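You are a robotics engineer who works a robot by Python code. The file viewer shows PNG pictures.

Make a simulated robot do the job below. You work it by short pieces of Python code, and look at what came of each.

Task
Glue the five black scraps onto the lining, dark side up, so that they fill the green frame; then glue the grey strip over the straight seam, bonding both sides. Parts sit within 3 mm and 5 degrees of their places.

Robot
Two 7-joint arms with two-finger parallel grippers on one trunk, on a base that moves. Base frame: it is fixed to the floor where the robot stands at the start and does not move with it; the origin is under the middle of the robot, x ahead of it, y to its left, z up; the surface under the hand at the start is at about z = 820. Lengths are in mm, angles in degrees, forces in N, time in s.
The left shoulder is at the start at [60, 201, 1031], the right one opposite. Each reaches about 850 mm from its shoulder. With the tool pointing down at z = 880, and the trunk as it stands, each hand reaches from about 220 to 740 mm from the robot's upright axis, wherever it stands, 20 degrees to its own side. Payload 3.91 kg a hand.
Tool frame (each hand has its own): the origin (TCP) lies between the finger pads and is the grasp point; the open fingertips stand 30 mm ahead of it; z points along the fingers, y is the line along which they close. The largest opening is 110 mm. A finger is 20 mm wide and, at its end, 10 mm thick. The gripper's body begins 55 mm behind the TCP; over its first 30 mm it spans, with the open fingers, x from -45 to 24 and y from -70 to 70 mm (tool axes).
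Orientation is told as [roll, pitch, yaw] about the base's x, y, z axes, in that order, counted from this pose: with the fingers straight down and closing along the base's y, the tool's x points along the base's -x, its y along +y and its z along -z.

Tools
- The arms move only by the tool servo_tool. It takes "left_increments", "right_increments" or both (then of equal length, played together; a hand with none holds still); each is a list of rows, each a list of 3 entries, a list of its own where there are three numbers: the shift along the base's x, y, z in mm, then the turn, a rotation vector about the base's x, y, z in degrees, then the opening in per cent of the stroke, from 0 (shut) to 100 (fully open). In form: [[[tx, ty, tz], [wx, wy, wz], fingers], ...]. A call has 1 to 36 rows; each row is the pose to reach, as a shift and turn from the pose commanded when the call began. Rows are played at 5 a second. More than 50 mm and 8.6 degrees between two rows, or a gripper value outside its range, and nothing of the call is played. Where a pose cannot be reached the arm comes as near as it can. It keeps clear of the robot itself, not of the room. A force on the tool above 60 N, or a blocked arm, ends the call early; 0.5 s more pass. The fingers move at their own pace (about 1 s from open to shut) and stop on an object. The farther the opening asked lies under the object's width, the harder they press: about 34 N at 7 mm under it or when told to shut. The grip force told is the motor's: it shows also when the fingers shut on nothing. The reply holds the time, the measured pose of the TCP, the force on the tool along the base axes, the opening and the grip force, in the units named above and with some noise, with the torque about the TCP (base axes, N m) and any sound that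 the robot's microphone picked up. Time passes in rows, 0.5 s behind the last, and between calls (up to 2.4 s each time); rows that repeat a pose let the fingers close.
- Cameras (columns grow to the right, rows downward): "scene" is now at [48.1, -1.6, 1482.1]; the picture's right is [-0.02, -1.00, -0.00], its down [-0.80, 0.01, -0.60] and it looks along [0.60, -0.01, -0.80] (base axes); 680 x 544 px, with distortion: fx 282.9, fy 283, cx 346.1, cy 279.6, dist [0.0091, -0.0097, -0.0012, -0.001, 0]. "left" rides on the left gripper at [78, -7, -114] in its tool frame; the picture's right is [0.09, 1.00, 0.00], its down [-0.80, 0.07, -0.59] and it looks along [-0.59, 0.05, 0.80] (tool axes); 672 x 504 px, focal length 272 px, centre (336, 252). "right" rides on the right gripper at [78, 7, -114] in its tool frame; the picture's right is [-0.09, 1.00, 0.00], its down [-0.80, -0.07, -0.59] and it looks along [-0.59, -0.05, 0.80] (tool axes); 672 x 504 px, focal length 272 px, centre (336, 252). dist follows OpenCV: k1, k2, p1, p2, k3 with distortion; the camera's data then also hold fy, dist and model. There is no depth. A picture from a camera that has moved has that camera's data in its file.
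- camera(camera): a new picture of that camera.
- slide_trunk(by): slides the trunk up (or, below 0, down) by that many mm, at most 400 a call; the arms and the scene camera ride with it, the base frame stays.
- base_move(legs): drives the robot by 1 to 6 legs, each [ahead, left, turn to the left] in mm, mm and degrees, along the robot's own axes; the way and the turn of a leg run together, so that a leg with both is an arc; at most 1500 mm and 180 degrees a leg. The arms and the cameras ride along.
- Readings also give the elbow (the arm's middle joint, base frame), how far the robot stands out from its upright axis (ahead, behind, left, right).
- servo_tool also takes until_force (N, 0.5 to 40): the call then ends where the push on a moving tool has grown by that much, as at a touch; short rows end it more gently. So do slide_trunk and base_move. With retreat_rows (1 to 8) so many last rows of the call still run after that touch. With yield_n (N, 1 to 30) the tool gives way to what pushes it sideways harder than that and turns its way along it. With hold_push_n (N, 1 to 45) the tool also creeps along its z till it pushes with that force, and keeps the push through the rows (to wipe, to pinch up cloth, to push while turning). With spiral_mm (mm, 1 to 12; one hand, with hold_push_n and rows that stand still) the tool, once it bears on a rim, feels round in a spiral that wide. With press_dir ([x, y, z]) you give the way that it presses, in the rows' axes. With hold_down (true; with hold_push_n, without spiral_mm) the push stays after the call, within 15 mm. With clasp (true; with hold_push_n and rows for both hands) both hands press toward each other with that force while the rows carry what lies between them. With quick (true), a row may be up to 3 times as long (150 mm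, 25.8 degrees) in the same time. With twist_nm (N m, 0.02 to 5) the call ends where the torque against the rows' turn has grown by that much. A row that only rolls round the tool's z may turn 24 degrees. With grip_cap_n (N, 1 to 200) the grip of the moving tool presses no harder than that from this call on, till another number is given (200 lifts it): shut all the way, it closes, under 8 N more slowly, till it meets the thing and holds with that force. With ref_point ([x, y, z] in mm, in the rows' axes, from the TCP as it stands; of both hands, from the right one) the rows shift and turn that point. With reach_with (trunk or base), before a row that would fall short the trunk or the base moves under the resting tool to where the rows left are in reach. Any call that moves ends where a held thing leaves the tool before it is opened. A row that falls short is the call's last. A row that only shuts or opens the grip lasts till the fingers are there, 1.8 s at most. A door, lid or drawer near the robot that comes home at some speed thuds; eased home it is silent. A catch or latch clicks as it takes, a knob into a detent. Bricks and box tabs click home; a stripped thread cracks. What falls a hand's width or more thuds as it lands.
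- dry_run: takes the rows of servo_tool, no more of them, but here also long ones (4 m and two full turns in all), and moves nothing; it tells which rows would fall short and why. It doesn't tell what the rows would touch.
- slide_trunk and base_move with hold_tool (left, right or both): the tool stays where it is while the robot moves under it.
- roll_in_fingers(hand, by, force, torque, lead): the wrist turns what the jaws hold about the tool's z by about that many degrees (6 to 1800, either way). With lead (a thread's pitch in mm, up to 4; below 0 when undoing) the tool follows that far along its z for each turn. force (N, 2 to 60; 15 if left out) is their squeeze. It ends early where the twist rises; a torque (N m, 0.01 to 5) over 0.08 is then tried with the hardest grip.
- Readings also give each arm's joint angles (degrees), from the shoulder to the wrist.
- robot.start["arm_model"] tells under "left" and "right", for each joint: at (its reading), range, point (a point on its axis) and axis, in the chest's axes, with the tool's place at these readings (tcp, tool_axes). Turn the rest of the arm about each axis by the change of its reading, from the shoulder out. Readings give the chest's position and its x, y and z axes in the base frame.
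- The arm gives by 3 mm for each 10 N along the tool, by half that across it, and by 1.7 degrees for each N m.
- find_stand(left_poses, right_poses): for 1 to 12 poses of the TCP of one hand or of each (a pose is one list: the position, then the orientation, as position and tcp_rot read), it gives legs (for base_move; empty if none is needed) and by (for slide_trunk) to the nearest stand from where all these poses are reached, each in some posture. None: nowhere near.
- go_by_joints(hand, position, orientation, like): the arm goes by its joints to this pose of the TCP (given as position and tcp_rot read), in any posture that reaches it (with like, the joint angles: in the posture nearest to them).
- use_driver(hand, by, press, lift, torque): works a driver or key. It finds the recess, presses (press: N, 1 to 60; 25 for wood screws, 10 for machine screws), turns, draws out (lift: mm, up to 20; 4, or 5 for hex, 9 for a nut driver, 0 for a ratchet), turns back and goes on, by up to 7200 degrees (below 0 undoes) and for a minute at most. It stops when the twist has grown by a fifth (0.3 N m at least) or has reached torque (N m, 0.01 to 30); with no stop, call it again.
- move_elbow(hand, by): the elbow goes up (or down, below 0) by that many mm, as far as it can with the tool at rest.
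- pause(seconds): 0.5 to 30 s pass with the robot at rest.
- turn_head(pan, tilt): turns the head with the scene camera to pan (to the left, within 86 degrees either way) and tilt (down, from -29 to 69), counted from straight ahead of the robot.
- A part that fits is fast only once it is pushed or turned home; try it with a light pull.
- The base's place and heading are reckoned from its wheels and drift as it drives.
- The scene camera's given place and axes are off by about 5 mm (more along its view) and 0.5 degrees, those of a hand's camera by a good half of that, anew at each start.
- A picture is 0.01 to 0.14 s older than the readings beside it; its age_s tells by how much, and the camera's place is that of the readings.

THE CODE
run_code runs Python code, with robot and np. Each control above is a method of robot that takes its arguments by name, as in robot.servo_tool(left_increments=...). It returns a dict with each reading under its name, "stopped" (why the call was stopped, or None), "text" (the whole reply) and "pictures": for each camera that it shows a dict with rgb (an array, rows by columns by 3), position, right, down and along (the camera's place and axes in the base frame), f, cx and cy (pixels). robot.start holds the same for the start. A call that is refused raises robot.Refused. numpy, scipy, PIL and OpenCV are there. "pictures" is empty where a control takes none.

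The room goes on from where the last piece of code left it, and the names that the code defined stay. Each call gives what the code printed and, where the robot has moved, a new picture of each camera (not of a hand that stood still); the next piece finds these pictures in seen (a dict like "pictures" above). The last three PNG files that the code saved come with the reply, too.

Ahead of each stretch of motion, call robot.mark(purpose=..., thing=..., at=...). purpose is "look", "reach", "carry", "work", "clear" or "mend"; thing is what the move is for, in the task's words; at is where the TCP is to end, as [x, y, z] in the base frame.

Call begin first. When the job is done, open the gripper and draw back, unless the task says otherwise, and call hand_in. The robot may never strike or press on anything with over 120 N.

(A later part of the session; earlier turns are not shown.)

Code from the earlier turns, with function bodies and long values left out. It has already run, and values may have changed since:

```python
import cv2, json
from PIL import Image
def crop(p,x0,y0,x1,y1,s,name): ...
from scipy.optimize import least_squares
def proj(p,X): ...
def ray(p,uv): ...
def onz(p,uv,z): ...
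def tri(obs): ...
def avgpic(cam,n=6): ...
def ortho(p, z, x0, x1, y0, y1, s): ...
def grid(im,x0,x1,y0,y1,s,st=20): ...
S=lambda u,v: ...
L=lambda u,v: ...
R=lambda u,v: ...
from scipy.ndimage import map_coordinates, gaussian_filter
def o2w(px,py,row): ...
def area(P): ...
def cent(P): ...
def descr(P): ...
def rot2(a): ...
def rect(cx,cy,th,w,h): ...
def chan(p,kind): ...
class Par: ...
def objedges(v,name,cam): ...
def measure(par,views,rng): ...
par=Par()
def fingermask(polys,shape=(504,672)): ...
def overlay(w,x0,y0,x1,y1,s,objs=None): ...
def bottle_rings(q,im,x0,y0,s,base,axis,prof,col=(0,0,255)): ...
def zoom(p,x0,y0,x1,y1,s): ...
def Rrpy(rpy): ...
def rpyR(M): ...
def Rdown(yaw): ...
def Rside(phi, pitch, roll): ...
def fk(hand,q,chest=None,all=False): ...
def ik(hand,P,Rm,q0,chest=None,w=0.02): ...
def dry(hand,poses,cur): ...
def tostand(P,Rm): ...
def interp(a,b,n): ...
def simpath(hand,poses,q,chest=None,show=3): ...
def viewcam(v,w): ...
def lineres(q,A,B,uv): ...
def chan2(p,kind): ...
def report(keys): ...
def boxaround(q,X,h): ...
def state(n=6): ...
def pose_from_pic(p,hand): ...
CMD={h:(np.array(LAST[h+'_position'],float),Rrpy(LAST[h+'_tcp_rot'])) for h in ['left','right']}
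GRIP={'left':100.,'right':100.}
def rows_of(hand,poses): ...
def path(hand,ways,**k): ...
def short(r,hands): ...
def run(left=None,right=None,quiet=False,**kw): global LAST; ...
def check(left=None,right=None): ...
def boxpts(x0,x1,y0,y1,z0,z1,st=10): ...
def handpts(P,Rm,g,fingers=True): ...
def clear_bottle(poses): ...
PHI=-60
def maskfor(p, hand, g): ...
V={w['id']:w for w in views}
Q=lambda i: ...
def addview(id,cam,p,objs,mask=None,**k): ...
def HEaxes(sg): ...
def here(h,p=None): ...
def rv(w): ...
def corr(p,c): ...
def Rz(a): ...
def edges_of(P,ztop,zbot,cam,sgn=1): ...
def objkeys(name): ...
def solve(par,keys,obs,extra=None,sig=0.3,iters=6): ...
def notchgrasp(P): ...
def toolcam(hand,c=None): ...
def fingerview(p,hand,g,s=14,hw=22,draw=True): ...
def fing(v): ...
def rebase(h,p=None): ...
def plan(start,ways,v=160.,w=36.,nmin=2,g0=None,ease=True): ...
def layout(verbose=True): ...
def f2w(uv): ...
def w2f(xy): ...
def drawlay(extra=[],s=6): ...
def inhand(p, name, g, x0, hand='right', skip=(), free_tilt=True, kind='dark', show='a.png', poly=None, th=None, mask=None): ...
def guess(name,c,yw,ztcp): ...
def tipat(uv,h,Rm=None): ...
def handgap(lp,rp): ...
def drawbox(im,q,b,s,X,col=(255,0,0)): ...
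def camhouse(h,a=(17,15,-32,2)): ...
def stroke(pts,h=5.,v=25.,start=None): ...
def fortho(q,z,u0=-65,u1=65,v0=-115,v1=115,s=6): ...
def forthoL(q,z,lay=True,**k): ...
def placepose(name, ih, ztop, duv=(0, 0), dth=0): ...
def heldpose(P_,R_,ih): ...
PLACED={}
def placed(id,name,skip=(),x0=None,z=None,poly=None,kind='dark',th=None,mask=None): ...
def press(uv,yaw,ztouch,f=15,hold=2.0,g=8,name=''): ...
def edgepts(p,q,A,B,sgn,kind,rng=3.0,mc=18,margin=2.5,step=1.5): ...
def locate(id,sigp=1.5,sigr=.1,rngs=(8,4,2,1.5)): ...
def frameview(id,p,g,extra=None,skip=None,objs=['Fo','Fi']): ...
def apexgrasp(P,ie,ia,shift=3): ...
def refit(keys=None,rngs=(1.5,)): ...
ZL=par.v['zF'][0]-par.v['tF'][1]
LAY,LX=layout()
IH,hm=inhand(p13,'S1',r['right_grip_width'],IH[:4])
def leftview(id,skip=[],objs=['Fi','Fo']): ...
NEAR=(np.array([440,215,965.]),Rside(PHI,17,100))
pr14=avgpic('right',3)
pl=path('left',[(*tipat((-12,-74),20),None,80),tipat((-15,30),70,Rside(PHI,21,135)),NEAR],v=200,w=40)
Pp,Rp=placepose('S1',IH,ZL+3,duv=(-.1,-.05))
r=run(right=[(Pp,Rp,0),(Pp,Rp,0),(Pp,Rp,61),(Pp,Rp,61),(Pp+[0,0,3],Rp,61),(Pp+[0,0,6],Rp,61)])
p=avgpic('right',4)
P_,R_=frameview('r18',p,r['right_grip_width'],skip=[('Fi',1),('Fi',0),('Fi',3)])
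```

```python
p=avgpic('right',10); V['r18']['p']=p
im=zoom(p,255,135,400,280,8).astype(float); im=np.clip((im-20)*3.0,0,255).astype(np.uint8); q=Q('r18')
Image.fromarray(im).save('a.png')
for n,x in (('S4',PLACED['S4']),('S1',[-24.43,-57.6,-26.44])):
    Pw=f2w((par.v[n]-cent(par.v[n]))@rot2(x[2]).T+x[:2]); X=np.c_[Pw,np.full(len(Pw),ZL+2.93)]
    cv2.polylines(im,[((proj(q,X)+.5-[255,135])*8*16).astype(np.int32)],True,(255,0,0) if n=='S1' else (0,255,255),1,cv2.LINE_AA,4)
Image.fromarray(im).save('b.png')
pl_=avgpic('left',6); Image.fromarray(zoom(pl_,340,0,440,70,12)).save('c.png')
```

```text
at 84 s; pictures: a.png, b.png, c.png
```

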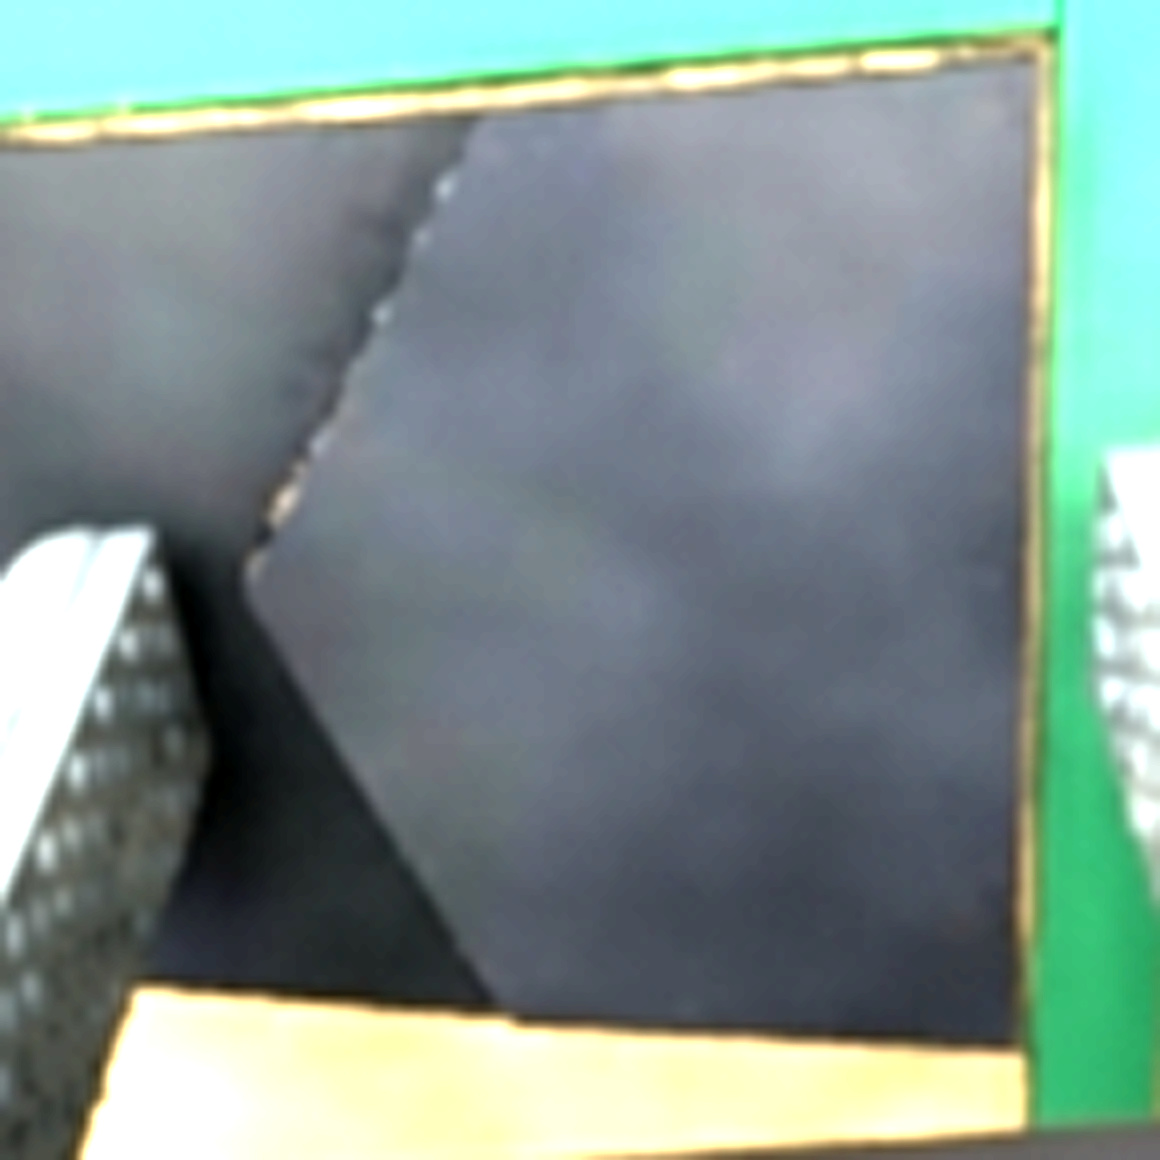

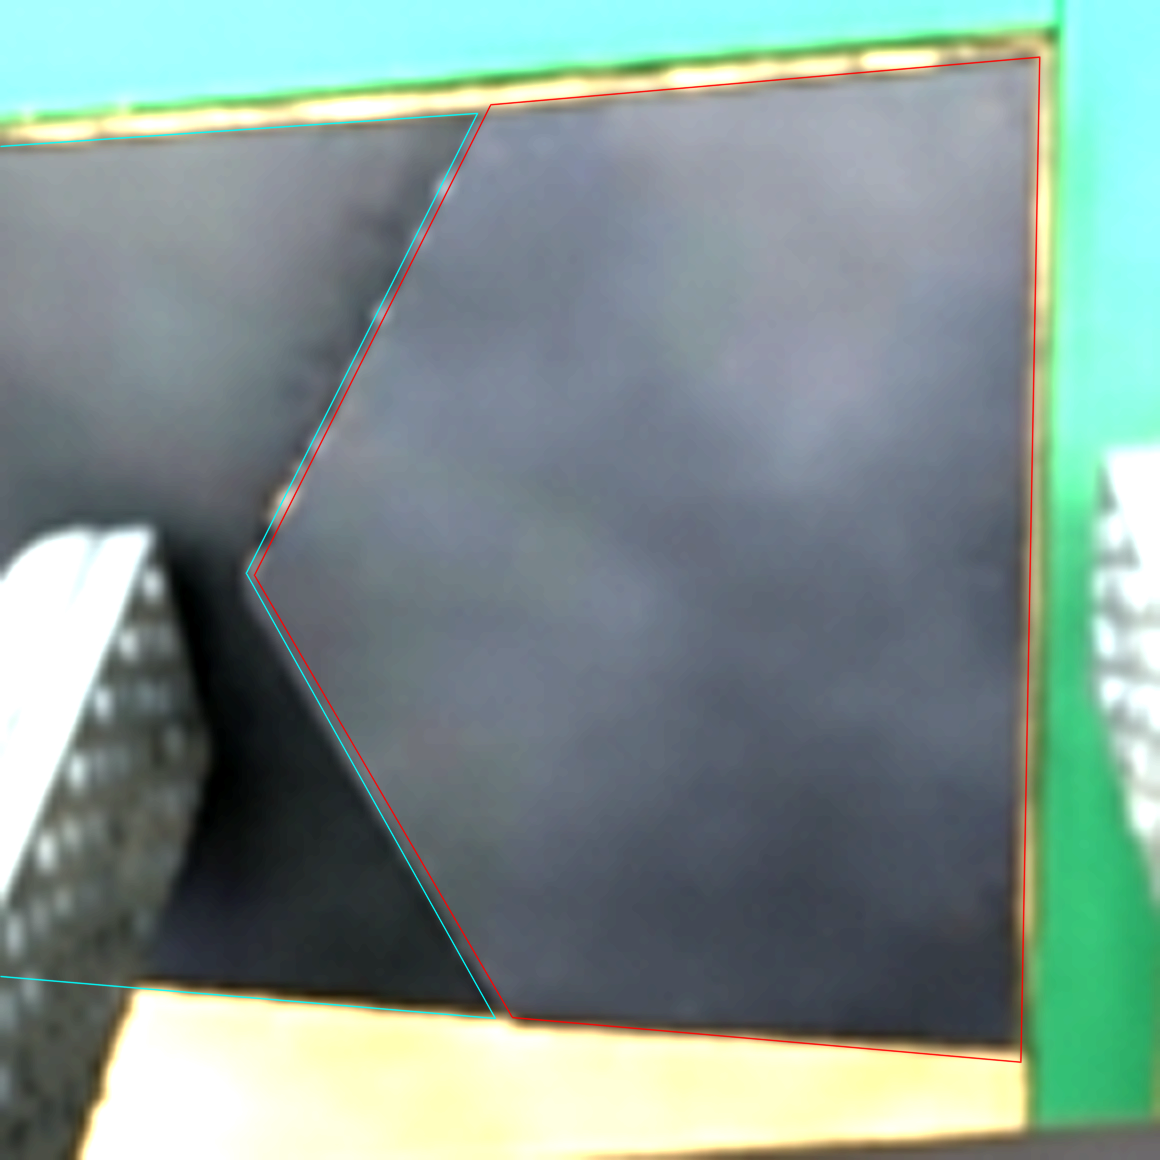

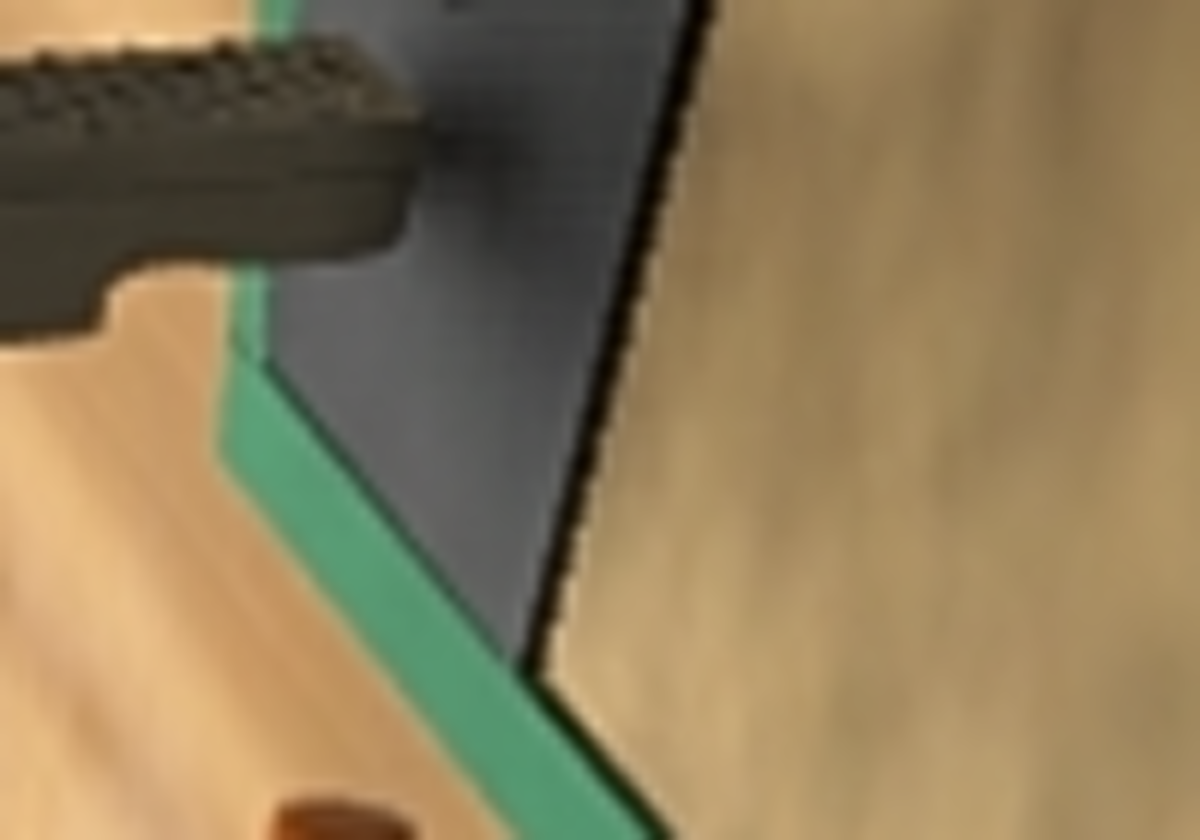

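```python
CMD['right']=(P_,CMD['right'][1]); Rp=CMD['right'][1]; uv0=w2f(P_[:2]); print(uv0)
F3=lambda u,v,z:np.r_[f2w((u,v)),z]
ue=9.55-33.5
robot.mark(purpose='mend',thing='black scrap (pointed corner piece)',at=F3(ue,uv0[1],866.4).round().tolist())
rows=[(F3(u,uv0[1],z),Rp,61) for u,z in [(uv0[0]-.3,868.5),(uv0[0]-1.2,866.6),(ue+1.8,866.3),(ue+.9,866.3),(ue+.3,866.3),(ue,866.3)]]
r=run(right=rows)
p=avgpic('right',8)
P_,R_=frameview('r19',p,r['right_grip_width'],skip=[('Fi',1),('Fi',0),('Fi',3)]); print(w2f(P_[:2]))
def closeup(id,items,b=(255,135,400,280),s=8,z=None):
    q=Q(id); im=np.clip((zoom(V[id]['p'],*b,s).astype(float)-15)*2.2,0,255).astype(np.uint8)
    for n,x in items:
        Pw=f2w((par.v[n]-cent(par.v[n]))@rot2(x[2]).T+x[:2]); X=np.c_[Pw,np.full(len(Pw),z or ZL+2.93)]
        for uv in proj(q,X): cv2.circle(im,tuple(((uv+.5-b[:2])*s).astype(int)),3,(255,0,0),-1)
    return im
Image.fromarray(closeup('r19',[('S4',PLACED['S4']),('S1',LX[0])],b=(245,135,410,285))).save('a.png')
Image.fromarray(forthoL(Q('r19'),ZL+3,u0=-65,u1=65,v0=-118,v1=0,s=8)).save('b.png')
```

```text
[-19.44 -64.33]
t=85.1 stopped=None
 right: P [425.6, -65.9, 868.5] rot [-0.1, 0.0, 96.9] F [0.8, 0.7, 0.1] T [-0.02, -0.03, 0.0] w 67.1 gf 0.0 q [13.2, 31.1, 23.2, 117.9, -46.8, 46.2, -45.8] el [280.2, -245.0, 1287.6]
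 right joints allow a turn about the tool's z of: [310.0, -140.0]
  err right [-0.6  0.1  2.2] [ 0.01 -0.1   0.11]
r19 (0.053, 251) d [ 0.44 -0.22 -0.2   0.   -0.    0.01] sd [0.31 0.28 0.18] TCP by picture [426.45 -65.89 867.2 ] [-0.2   0.04 96.92]
    {'Fo.0': (162, -0.28), 'Fo.1': (53, -0.25), 'Fo.3': (36, -0.24)}
[-23.66 -64.24]
at 85 s; pictures: scene, right, a.png, b.png
```

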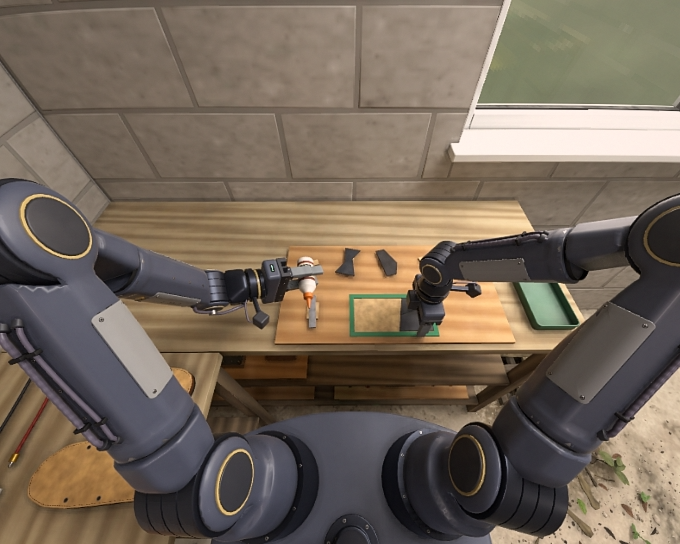

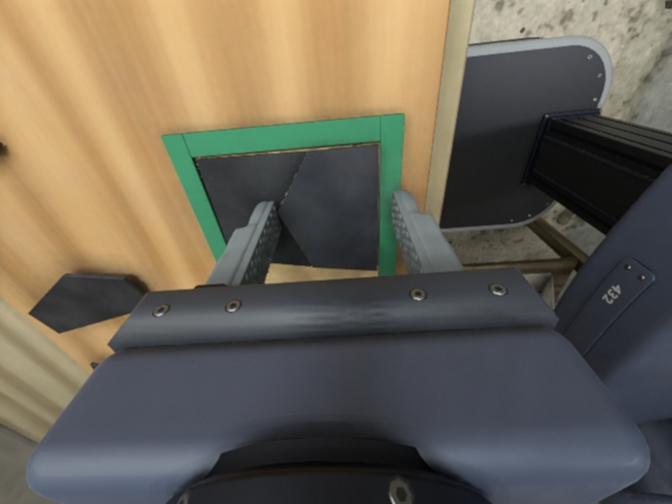

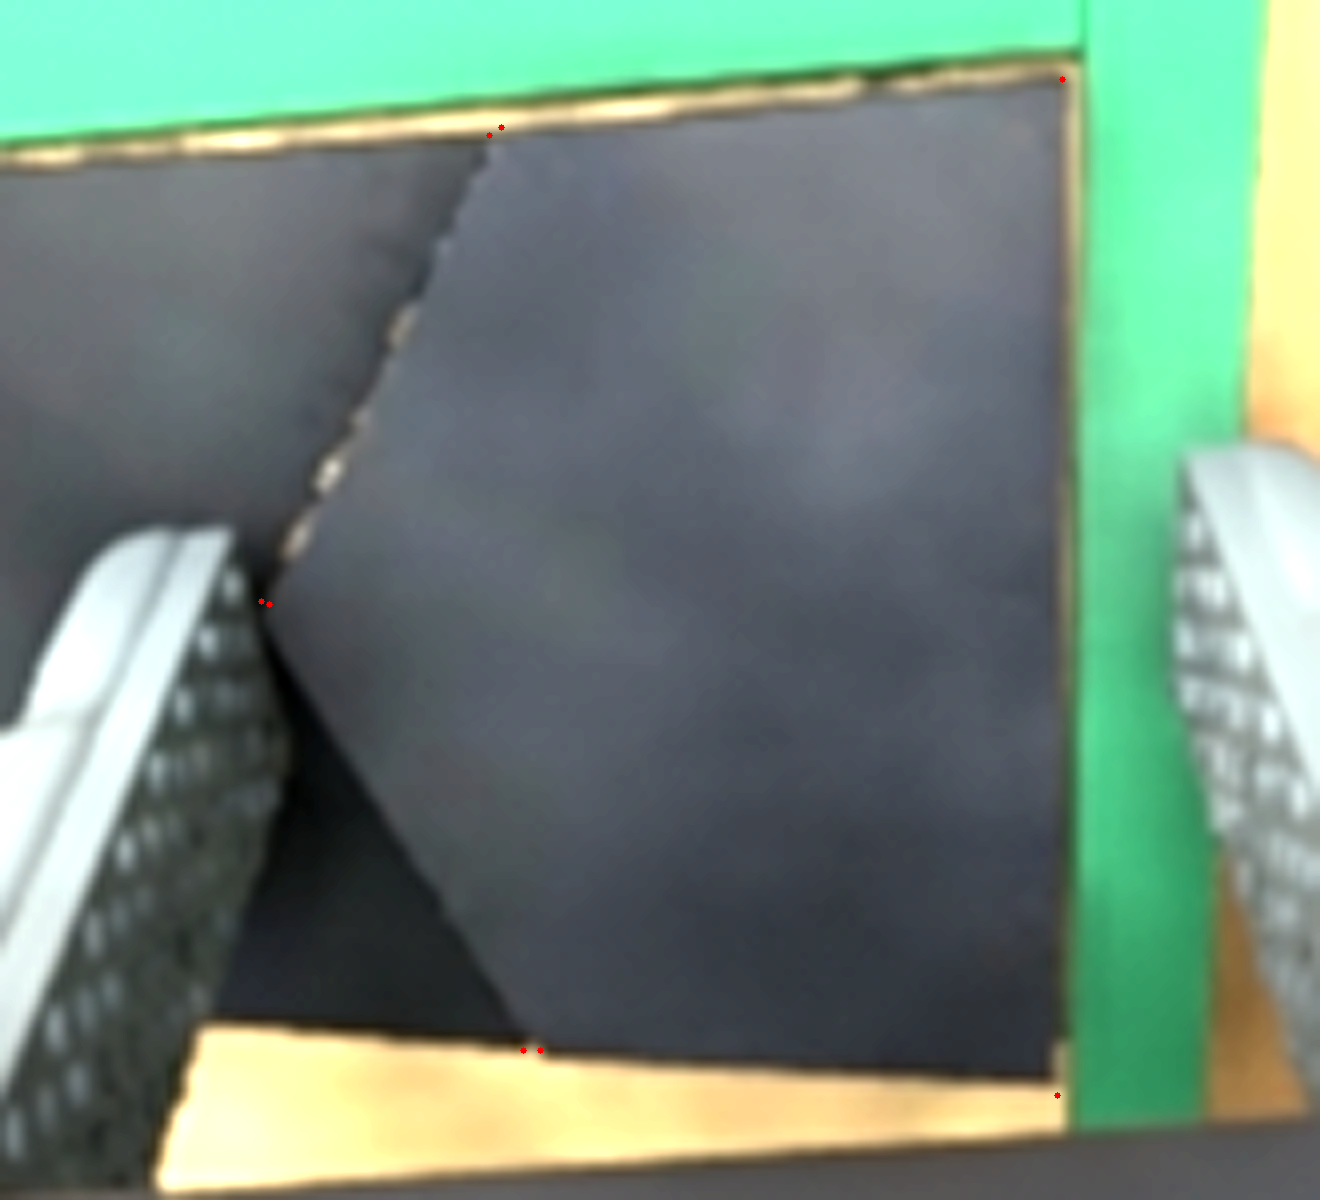

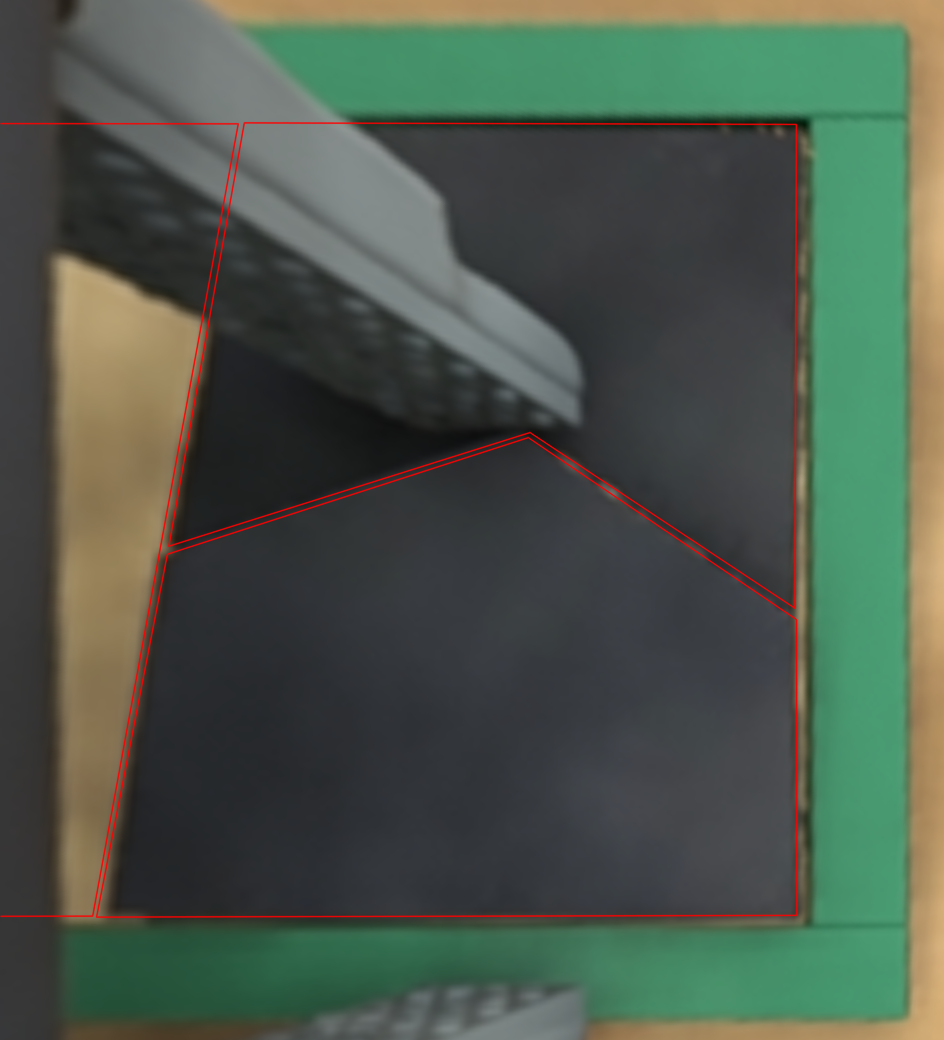

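```python
CMD['right']=(P_,CMD['right'][1]); uv0=w2f(P_[:2])
rows=[(F3(uv0[0]+du,uv0[1],z),Rp,61) for du,z in [(0,866.4),(-.4,866.2),(-.8,866.2),(-1.1,866.2),(-1.1,866.2),(-1.1,866.2)]]
r=run(right=rows)
p=avgpic('right',8)
P_,R_=frameview('r20',p,r['right_grip_width'],skip=[('Fi',1),('Fi',0),('Fi',3)]); print(w2f(P_[:2]))
Image.fromarray(closeup('r20',[('S4',PLACED['S4']),('S1',LX[0])],b=(245,135,410,285))).save('a.png')
Image.fromarray(forthoL(Q('r20'),ZL+3,u0=-65,u1=65,v0=-118,v1=0,s=8)).save('b.png')
```

```text
t=86.4 stopped=None
 right: P [424.1, -64.7, 866.3] rot [-0.2, 0.0, 96.9] F [-0.5, -1.8, 1.9] T [0.0, -0.08, 0.04] w 67.0 gf 0.4 q [13.1, 31.1, 23.0, 118.2, -47.1, 45.8, -45.4] el [280.2, -245.0, 1287.6]
 right joints allow a turn about the tool's z of: [310.0, -140.0]
  err right [-1.3  1.3  0.1] [ 0.02 -0.2   0.11]
r20 (0.045, 256) d [-0.96  0.32 -0.49 -0.   -0.02  0.  ] sd [0.31 0.28 0.18] TCP by picture [425.   -66.03 865.93] [-0.31  0.08 96.89]
    {'Fo.0': (162, -0.26), 'Fo.1': (54, -0.28), 'Fo.3': (40, -0.31)}
[-25.13 -64.22]
at 86 s; pictures: scene, a.png, b.png
```

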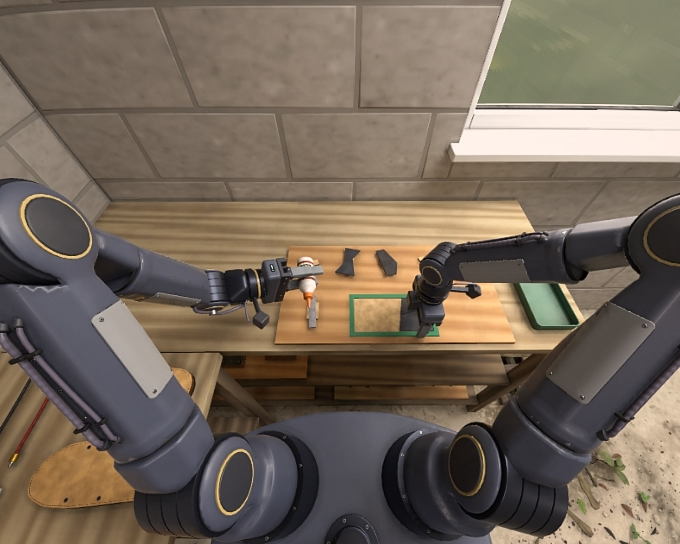

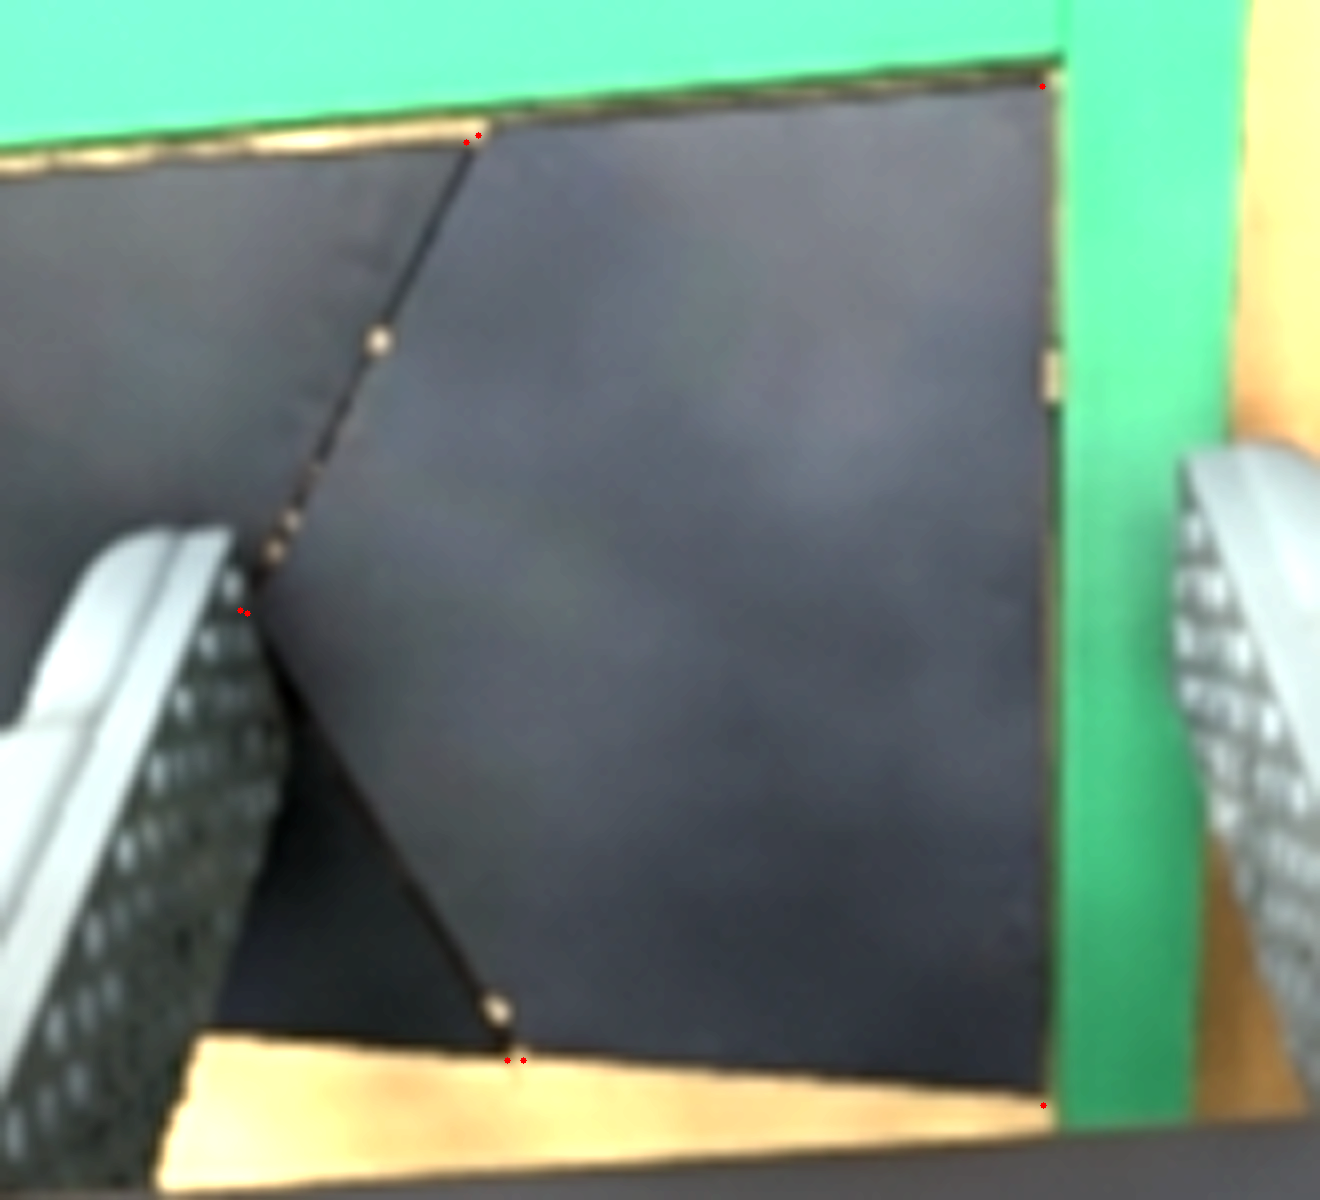

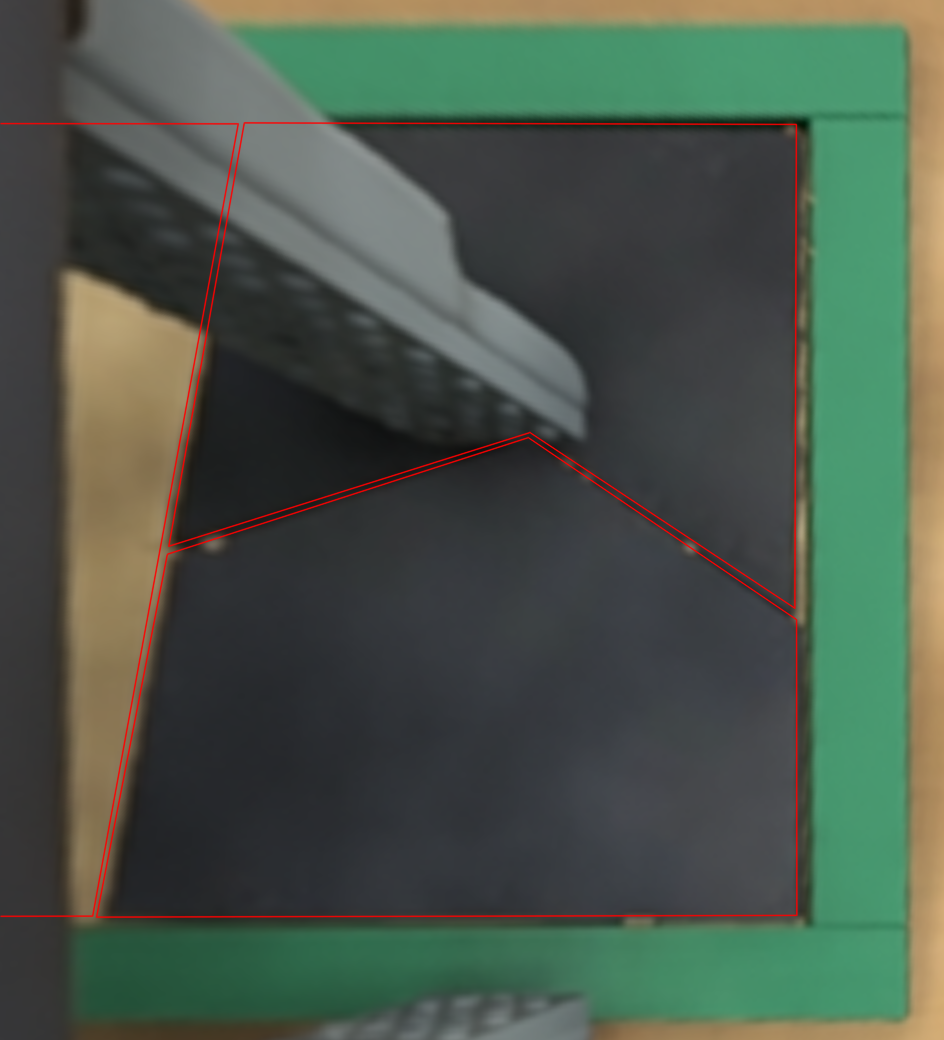

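```python
def press(uv,yaw,ztouch,f=15,hold=3.0,g=6,name='',lift=5):
    Pz=lambda z:np.r_[f2w(uv),z]; Rp=Rdown(yaw); Pc=CMD['right'][0]; zc=max(Pc[2],ztouch+lift); g0=GRIP['right']
    robot.mark(purpose='work',thing=name,at=Pz(ztouch).round().tolist())
    rows=[(np.r_[Pc[:2],zc],CMD['right'][1],g0)] if zc>Pc[2]+1 else []
    n=int(np.ceil(abs(g0-g)/20))+1
    for t in np.linspace(0,1,n+1)[1:]: rows.append((np.r_[Pc[:2]+(f2w(uv)-Pc[:2])*t,zc-t*(zc-ztouch-3)],Rp,g))
    rows+=[(Pz(ztouch+1),Rp,g),(Pz(ztouch),Rp,g)]
    r=run(right=rows); c0=CMD['right']
    r=run(right=[(Pz(ztouch),Rp,g)]*int(hold*5),hold_push_n=f)
    CMD['right']=(c0[0]-[0,0,.3*f],c0[1]); return r
CMD['right']=(P_,CMD['right'][1])
r=press((-23,-58),96.8,866.0,name='black scrap (pointed corner piece)')
p=avgpic('right',8)
P_,R_=frameview('r21',p,r['right_grip_width'],skip=[('Fi',1),('Fi',0),('Fi',3)]); print(w2f(P_[:2]))
Image.fromarray(forthoL(Q('r21'),ZL+3,u0=-65,u1=65,v0=-118,v1=0,s=8)).save('b.png')
```

```text
t=88.4 stopped=None
 right: P [424.3, -58.2, 867.7] rot [0.1, 0.1, 96.9] F [0.2, -0.6, 3.1] T [0.01, 0.0, -0.02] w 43.5 gf 0.1 q [12.1, 31.9, 23.1, 117.4, -46.8, 46.5, -44.7] el [284.8, -237.6, 1286.6]
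 right joints allow a turn about the tool's z of: [310.0, -140.0]
  err right [-2.1  1.4  1.7] [-0.11  0.09  0.1 ]
t=92.0 stopped=None
 right: P [424.0, -57.9, 867.5] rot [0.0, 0.0, 96.8] F [-1.9, 0.7, 16.4] T [0.02, 0.05, 0.0] w 8.0 gf 0.6 q [12.2, 32.0, 23.0, 117.4, -46.7, 46.4, -44.8] el [286.3, -237.9, 1287.7]
 right joints allow a turn about the tool's z of: [310.0, -140.0]
  err right [-2.4  1.7  1.5] [0. 0. 0.]
r21 (0.07, 338) d [0.29 0.42 0.94 0.   0.   0.01] sd [0.31 0.28 0.17] TCP by picture [426.06 -59.13 866.04] [-0.01 -0.11 96.76]
    {'Fo.0': (168, -0.24), 'Fo.1': (85, -0.26), 'Fo.3': (85, -0.26)}
[-23.29 -57.48]
at 92 s; pictures: scene, right, b.png
```

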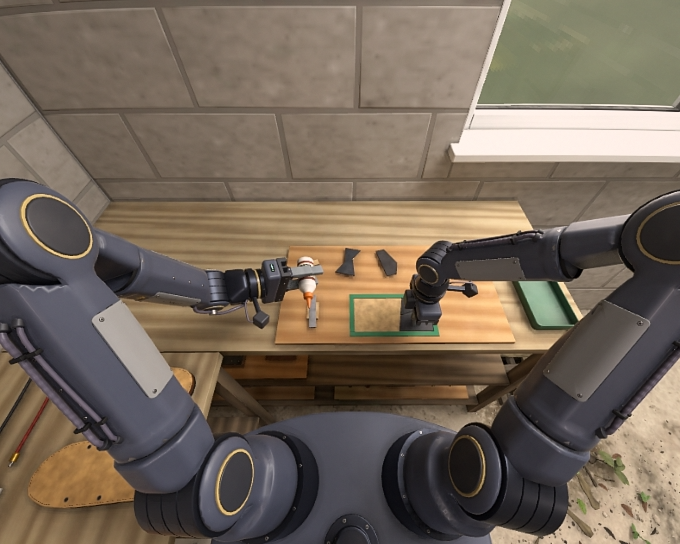

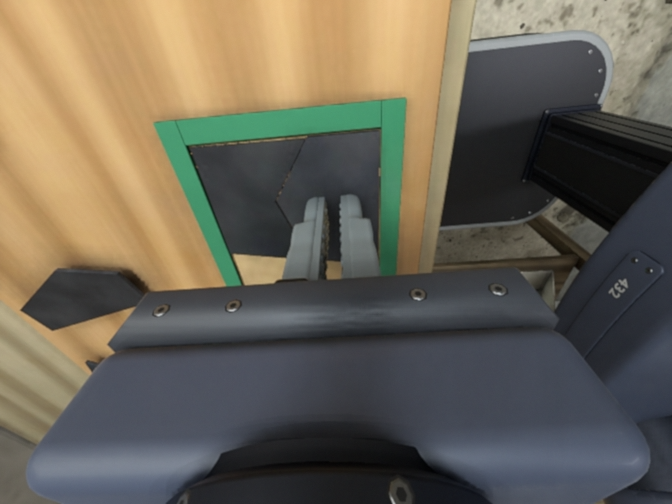

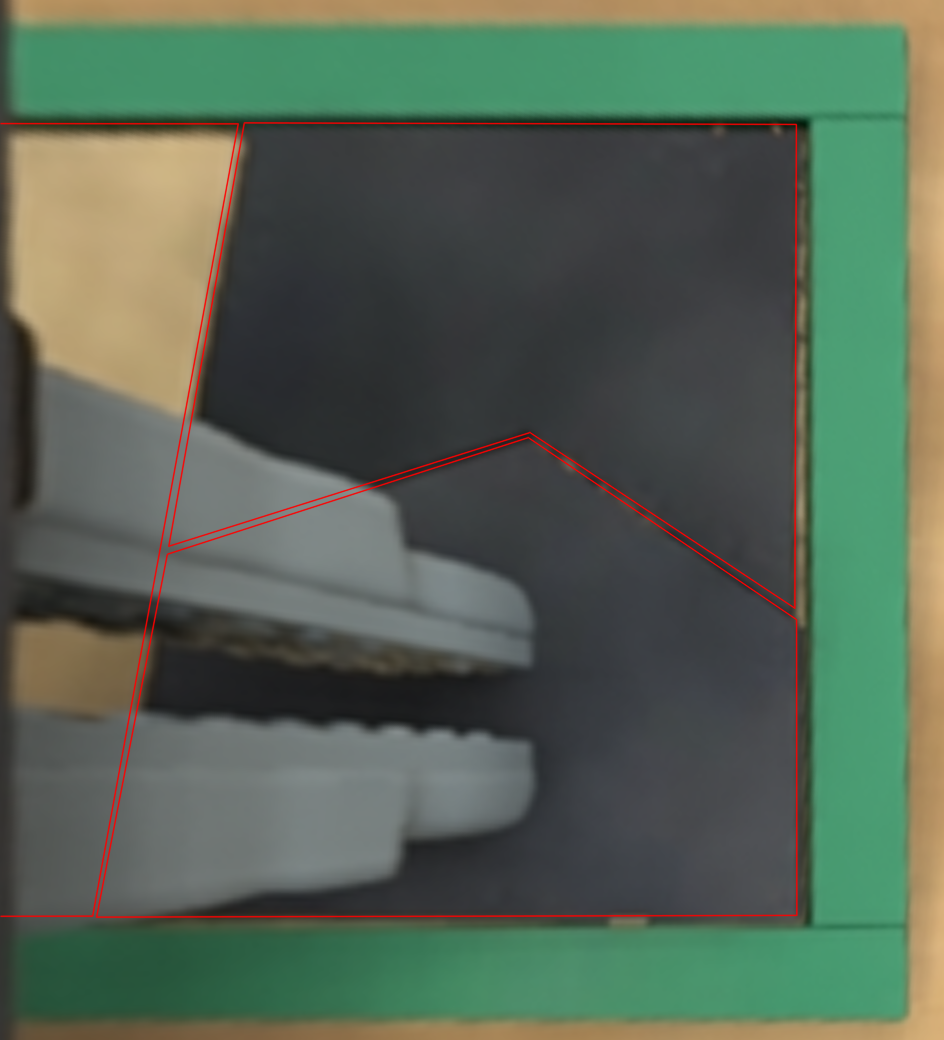

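```python
CMD['right']=(P_-[0,0,4.7],CMD['right'][1]); e0=np.array([25,-26.3]); nn=np.array([.176,.984]); Rt=Rdown(106.7)
T_=lambda d,z:np.r_[f2w(e0+nn*d),z]
robot.mark(purpose='work',thing='black scrap (notched corner piece): try the bond',at=T_(10,863.9).round().tolist())
r=run(right=path('right',[(P_+[0,0,7],Rdown(97),None,60),(T_(14,872),Rt),(T_(13,864),Rt,None,30)],v=90),grip_cap_n=200)
p=avgpic('right',8)
P_,R_=frameview('r22',p,r['right_grip_width'],skip=[('Fi',1),('Fi',0),('Fi',3)]); print((w2f(P_[:2])-e0)@nn)
x_before=placed('r22','S4',skip=(0,1,3,4))
Image.fromarray(forthoL(Q('r22'),ZL+3,u0=-65,u1=65,v0=-118,v1=0,s=8)).save('b.png')
```

```text
t=94.0 stopped=None
 right: P [470.8, -9.5, 864.0] rot [-0.1, 0.1, 106.3] F [1.2, 0.7, -1.3] T [0.03, -0.01, -0.01] w 7.3 gf 0.1 q [7.1, 40.9, 24.7, 105.6, -47.3, 52.2, -51.5] el [326.3, -212.0, 1261.1]
 right joints allow a turn about the tool's z of: [310.0, -130.0]
  err right [-0.5  0.2  0. ] [-0.07 -0.12 -0.4 ]
r22 (0.075, 221) d [-0.75 -0.17  0.13  0.01 -0.01  0.  ] sd [0.32 1.2  0.9 ] TCP by picture [472.    -9.59 863.87] [ -0.14  -0.04 106.34]
    {'Fo.1': (100, -0.29), 'Fo.3': (121, -0.24)}
13.137653317090836
placed S4 [ 25.13 -63.36  57.88] off [ 0.04  0.22 -0.53] {2: (45, -0.0)}
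at 94 s; pictures: scene, right, b.png
```

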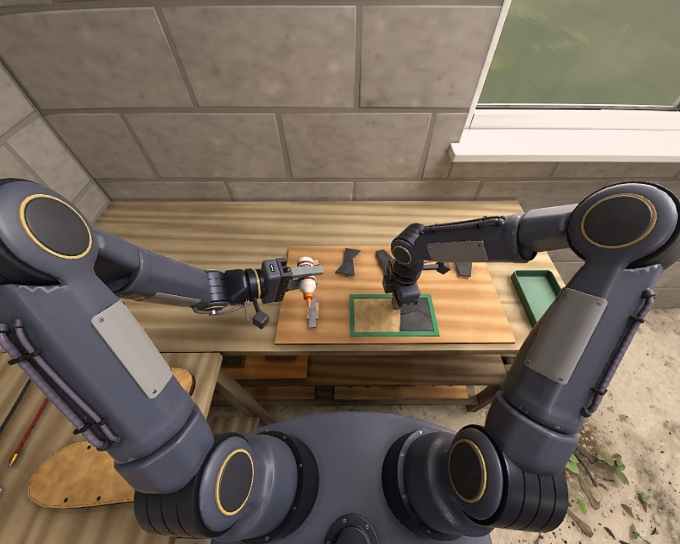

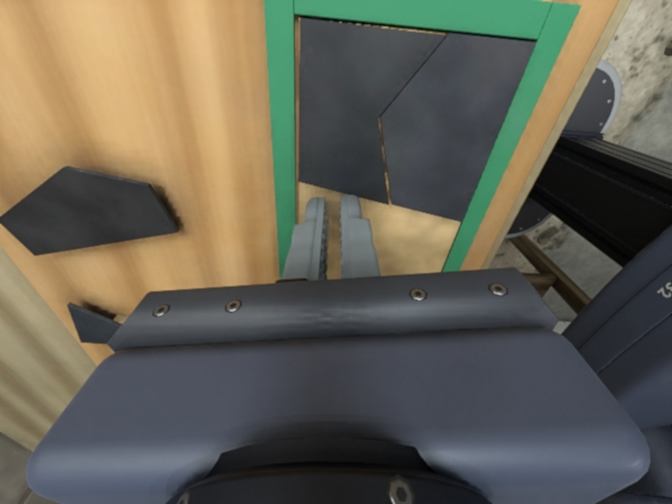

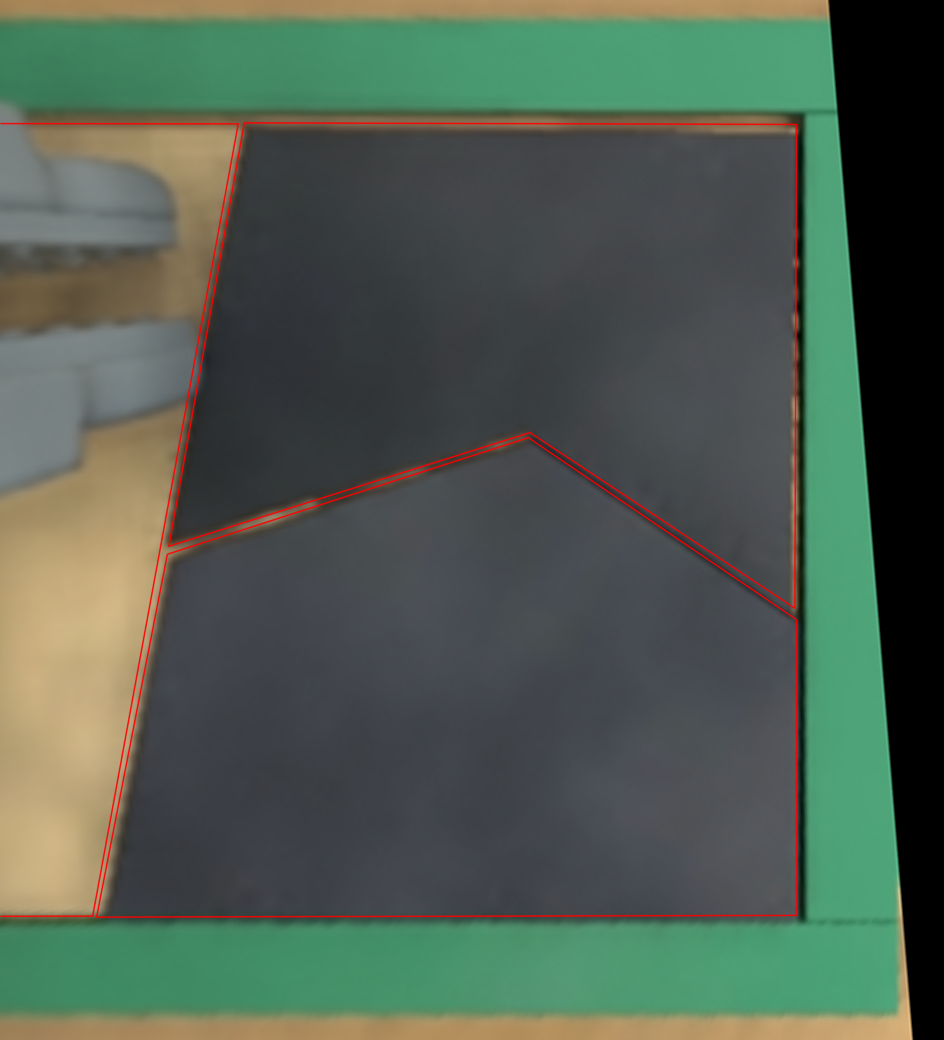

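```python
CMD['right']=(P_,CMD['right'][1]); p_before=p
rows=[(T_(d,863.9),Rt,6) for d in [12,11,10.3,9.7,9.2,8.7,8.2,7.7]]
r=run(right=rows,until_force=3); print(r['text'][:300])
p=avgpic('right',8)
P_,R_=frameview('r23',p,r['right_grip_width'],skip=[('Fi',1),('Fi',0),('Fi',3)]); print((w2f(P_[:2])-e0)@nn)
placed('r22','S1',skip=(0,1,2,3));placed('r23','S4',skip=(0,1,3,4)); placed('r23','S1',skip=(0,1,2,3))
a=forthoL(Q('r22'),ZL+3,lay=False,u0=-55,u1=55,v0=-108,v1=-5,s=7); b=forthoL(Q('r23'),ZL+3,lay=False,u0=-55,u1=55,v0=-108,v1=-5,s=7)
Image.fromarray(np.hstack([a,b])).save('b.png')
```

```text
t=95.2 stopped=stopped in row 4 (right hand): the force on the tool changed by as much as was asked; the commanded pose now lies on the row's line, as far along as the tool got
 right: P [470.4, -11.1, 863.4] rot [-0.2, 0.1, 106.3] F [1.3, 0.6, 1.2] T [0.02, 0.0, 0.0] w 7.2 gf 0.0 q [7.2, 40.7, 24.7, 105.9, -47.4, 52.0, -51.4] el [324.7, -216.2, 1264.7]
 right joints allow a turn about the tool's z of: [310.0, -130.0] | stopped in row 4 (right hand): the force on the tool changed by as much as was asked; the commanded pose now lies on the row's line, as far along as the tool got
  err right [-0.6  3.9 -0.5] [-0.04 -0.22 -0.4 ]
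clock: 95.2
left_position: [441.3, 212.8, 968.3]
left_tcp_rot: [-72.8, -9.6, 27.4]
left_contact_force: [0.2, 0.2, -1.6]
left_wrist_torque: [-0.01, 0.0, -0.01]
left_grip_width: 37.5
left_finger_force: 7.7
left_joint angles: [-0.4, 29.6, -15.3, 122.5, 87.0, 59.4, -74.5]
left_elbow: [202.4, 393.0, 1308
r23 (0.072, 225) d [-0.34  0.12 -0.21 -0.01  0.02 -0.03] sd [0.31 1.21 0.9 ] TCP by picture [471.45 -10.32 863.47] [ -0.08  -0.01 106.3 ]
    {'Fo.1': (104, -0.31), 'Fo.3': (121, -0.26)}
12.380215479201484
placed S1 [-24.37 -57.82 -25.72] off [-0.05 -0.26  0.72] {4: (48, 0.0)}
placed S4 [ 24.99 -64.1   57.88] off [-0.1  -0.52 -0.54] {2: (44, -0.0)}
placed S1 [-24.5  -58.57 -25.69] off [-0.18 -1.02  0.75] {4: (48, -0.01)}
at 95 s; pictures: scene, b.png
```

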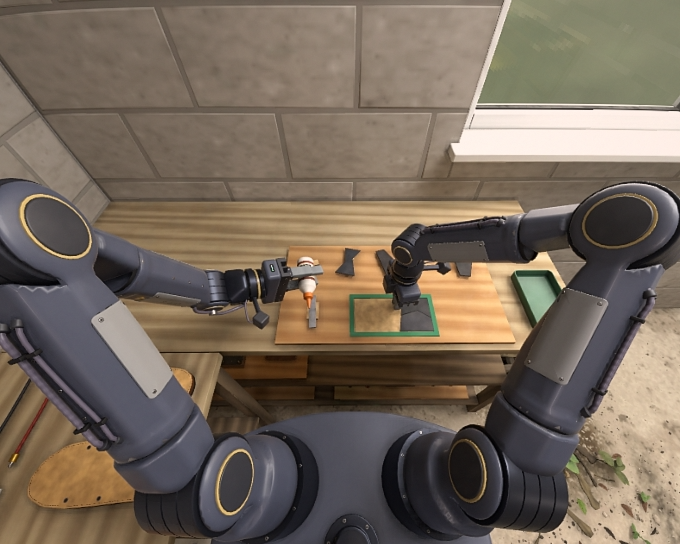

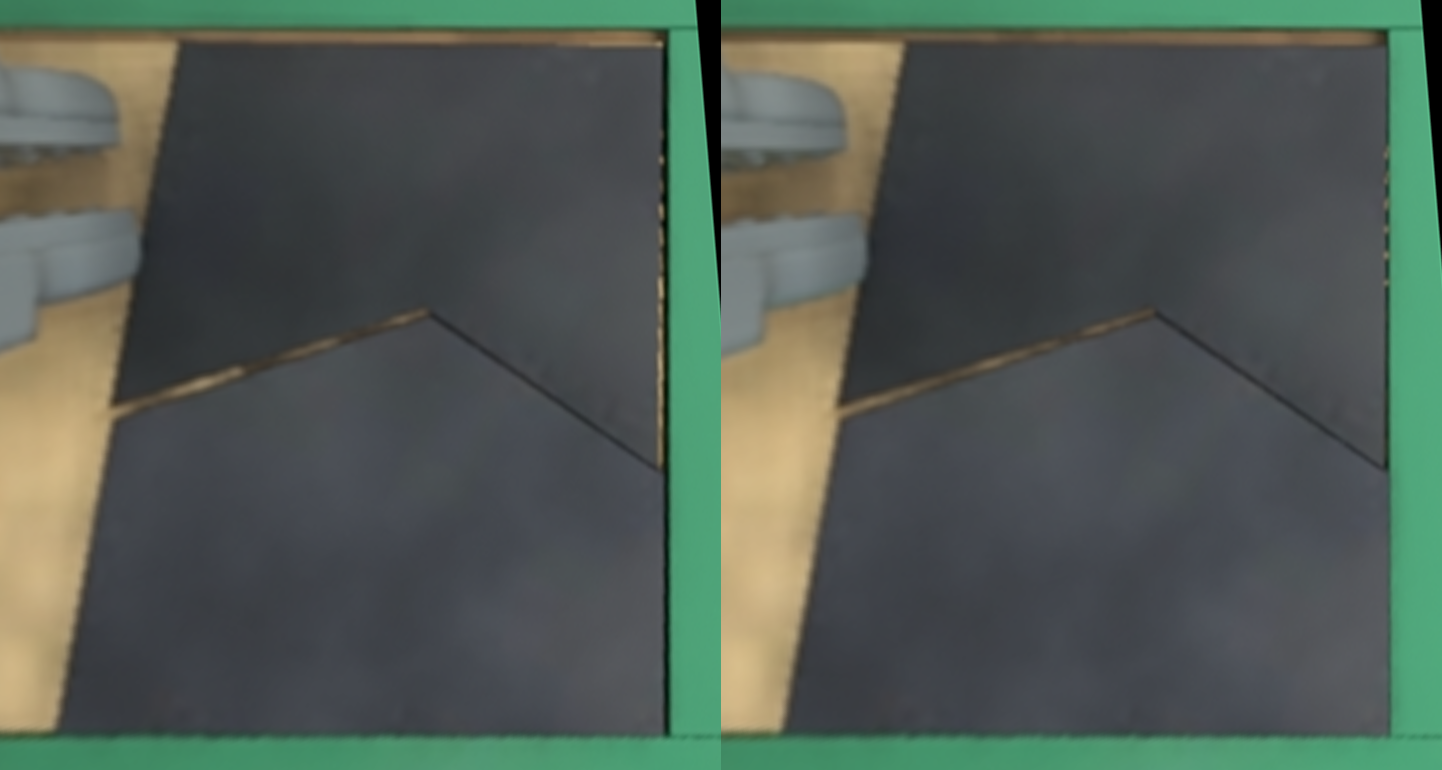

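```python
from scipy.ndimage import shift as ndshift
def patchshift(ida,idb,u0,u1,v0,v1,z,s=8):
    a=fortho(Q(ida),z,u0,u1,v0,v1,s)[0].astype(np.float32).mean(2); b=fortho(Q(idb),z,u0,u1,v0,v1,s)[0].astype(np.float32).mean(2)
    a=gaussian_filter(a,3)-gaussian_filter(a,16); b=gaussian_filter(b,3)-gaussian_filter(b,16)
    f=lambda d:(ndshift(b,-d,order=1,mode='nearest')-a)[16:-16,16:-16].ravel()
    d=least_squares(f,[0.1,0.1]).x; return np.round(-d/s,2)
print('lining',patchshift('r22','r23',-48,0,-10,25,ZL))
print('seam S1/S4',patchshift('r22','r23',-8,20,-85,-45,ZL+3))
print('frame corner',patchshift('r22','r23',-60,-49,-113,-97,ZL+1.5))
a=np.clip((forthoL(Q('r22'),ZL+1.5,lay=False,u0=-58,u1=58,v0=-110,v1=-90,s=12)*1.3),0,255); b=np.clip(forthoL(Q('r23'),ZL+1.5,lay=False,u0=-58,u1=58,v0=-110,v1=-90,s=12)*1.3,0,255)
Image.fromarray(np.hstack([a,b]).astype(np.uint8)).rotate(90,expand=True).save('a.png')
pl2=avgpic('left',6); Image.fromarray(np.hstack([zoom(pl_,400,60,500,150,7),zoom(pl2,400,60,500,150,7)])).save('b.png')
```

```text
lining [-0.38 -0.78]
seam S1/S4 [ 0.01 -0.64]
frame corner [-0.   0.4]
at 95 s; pictures: a.png, b.png
```

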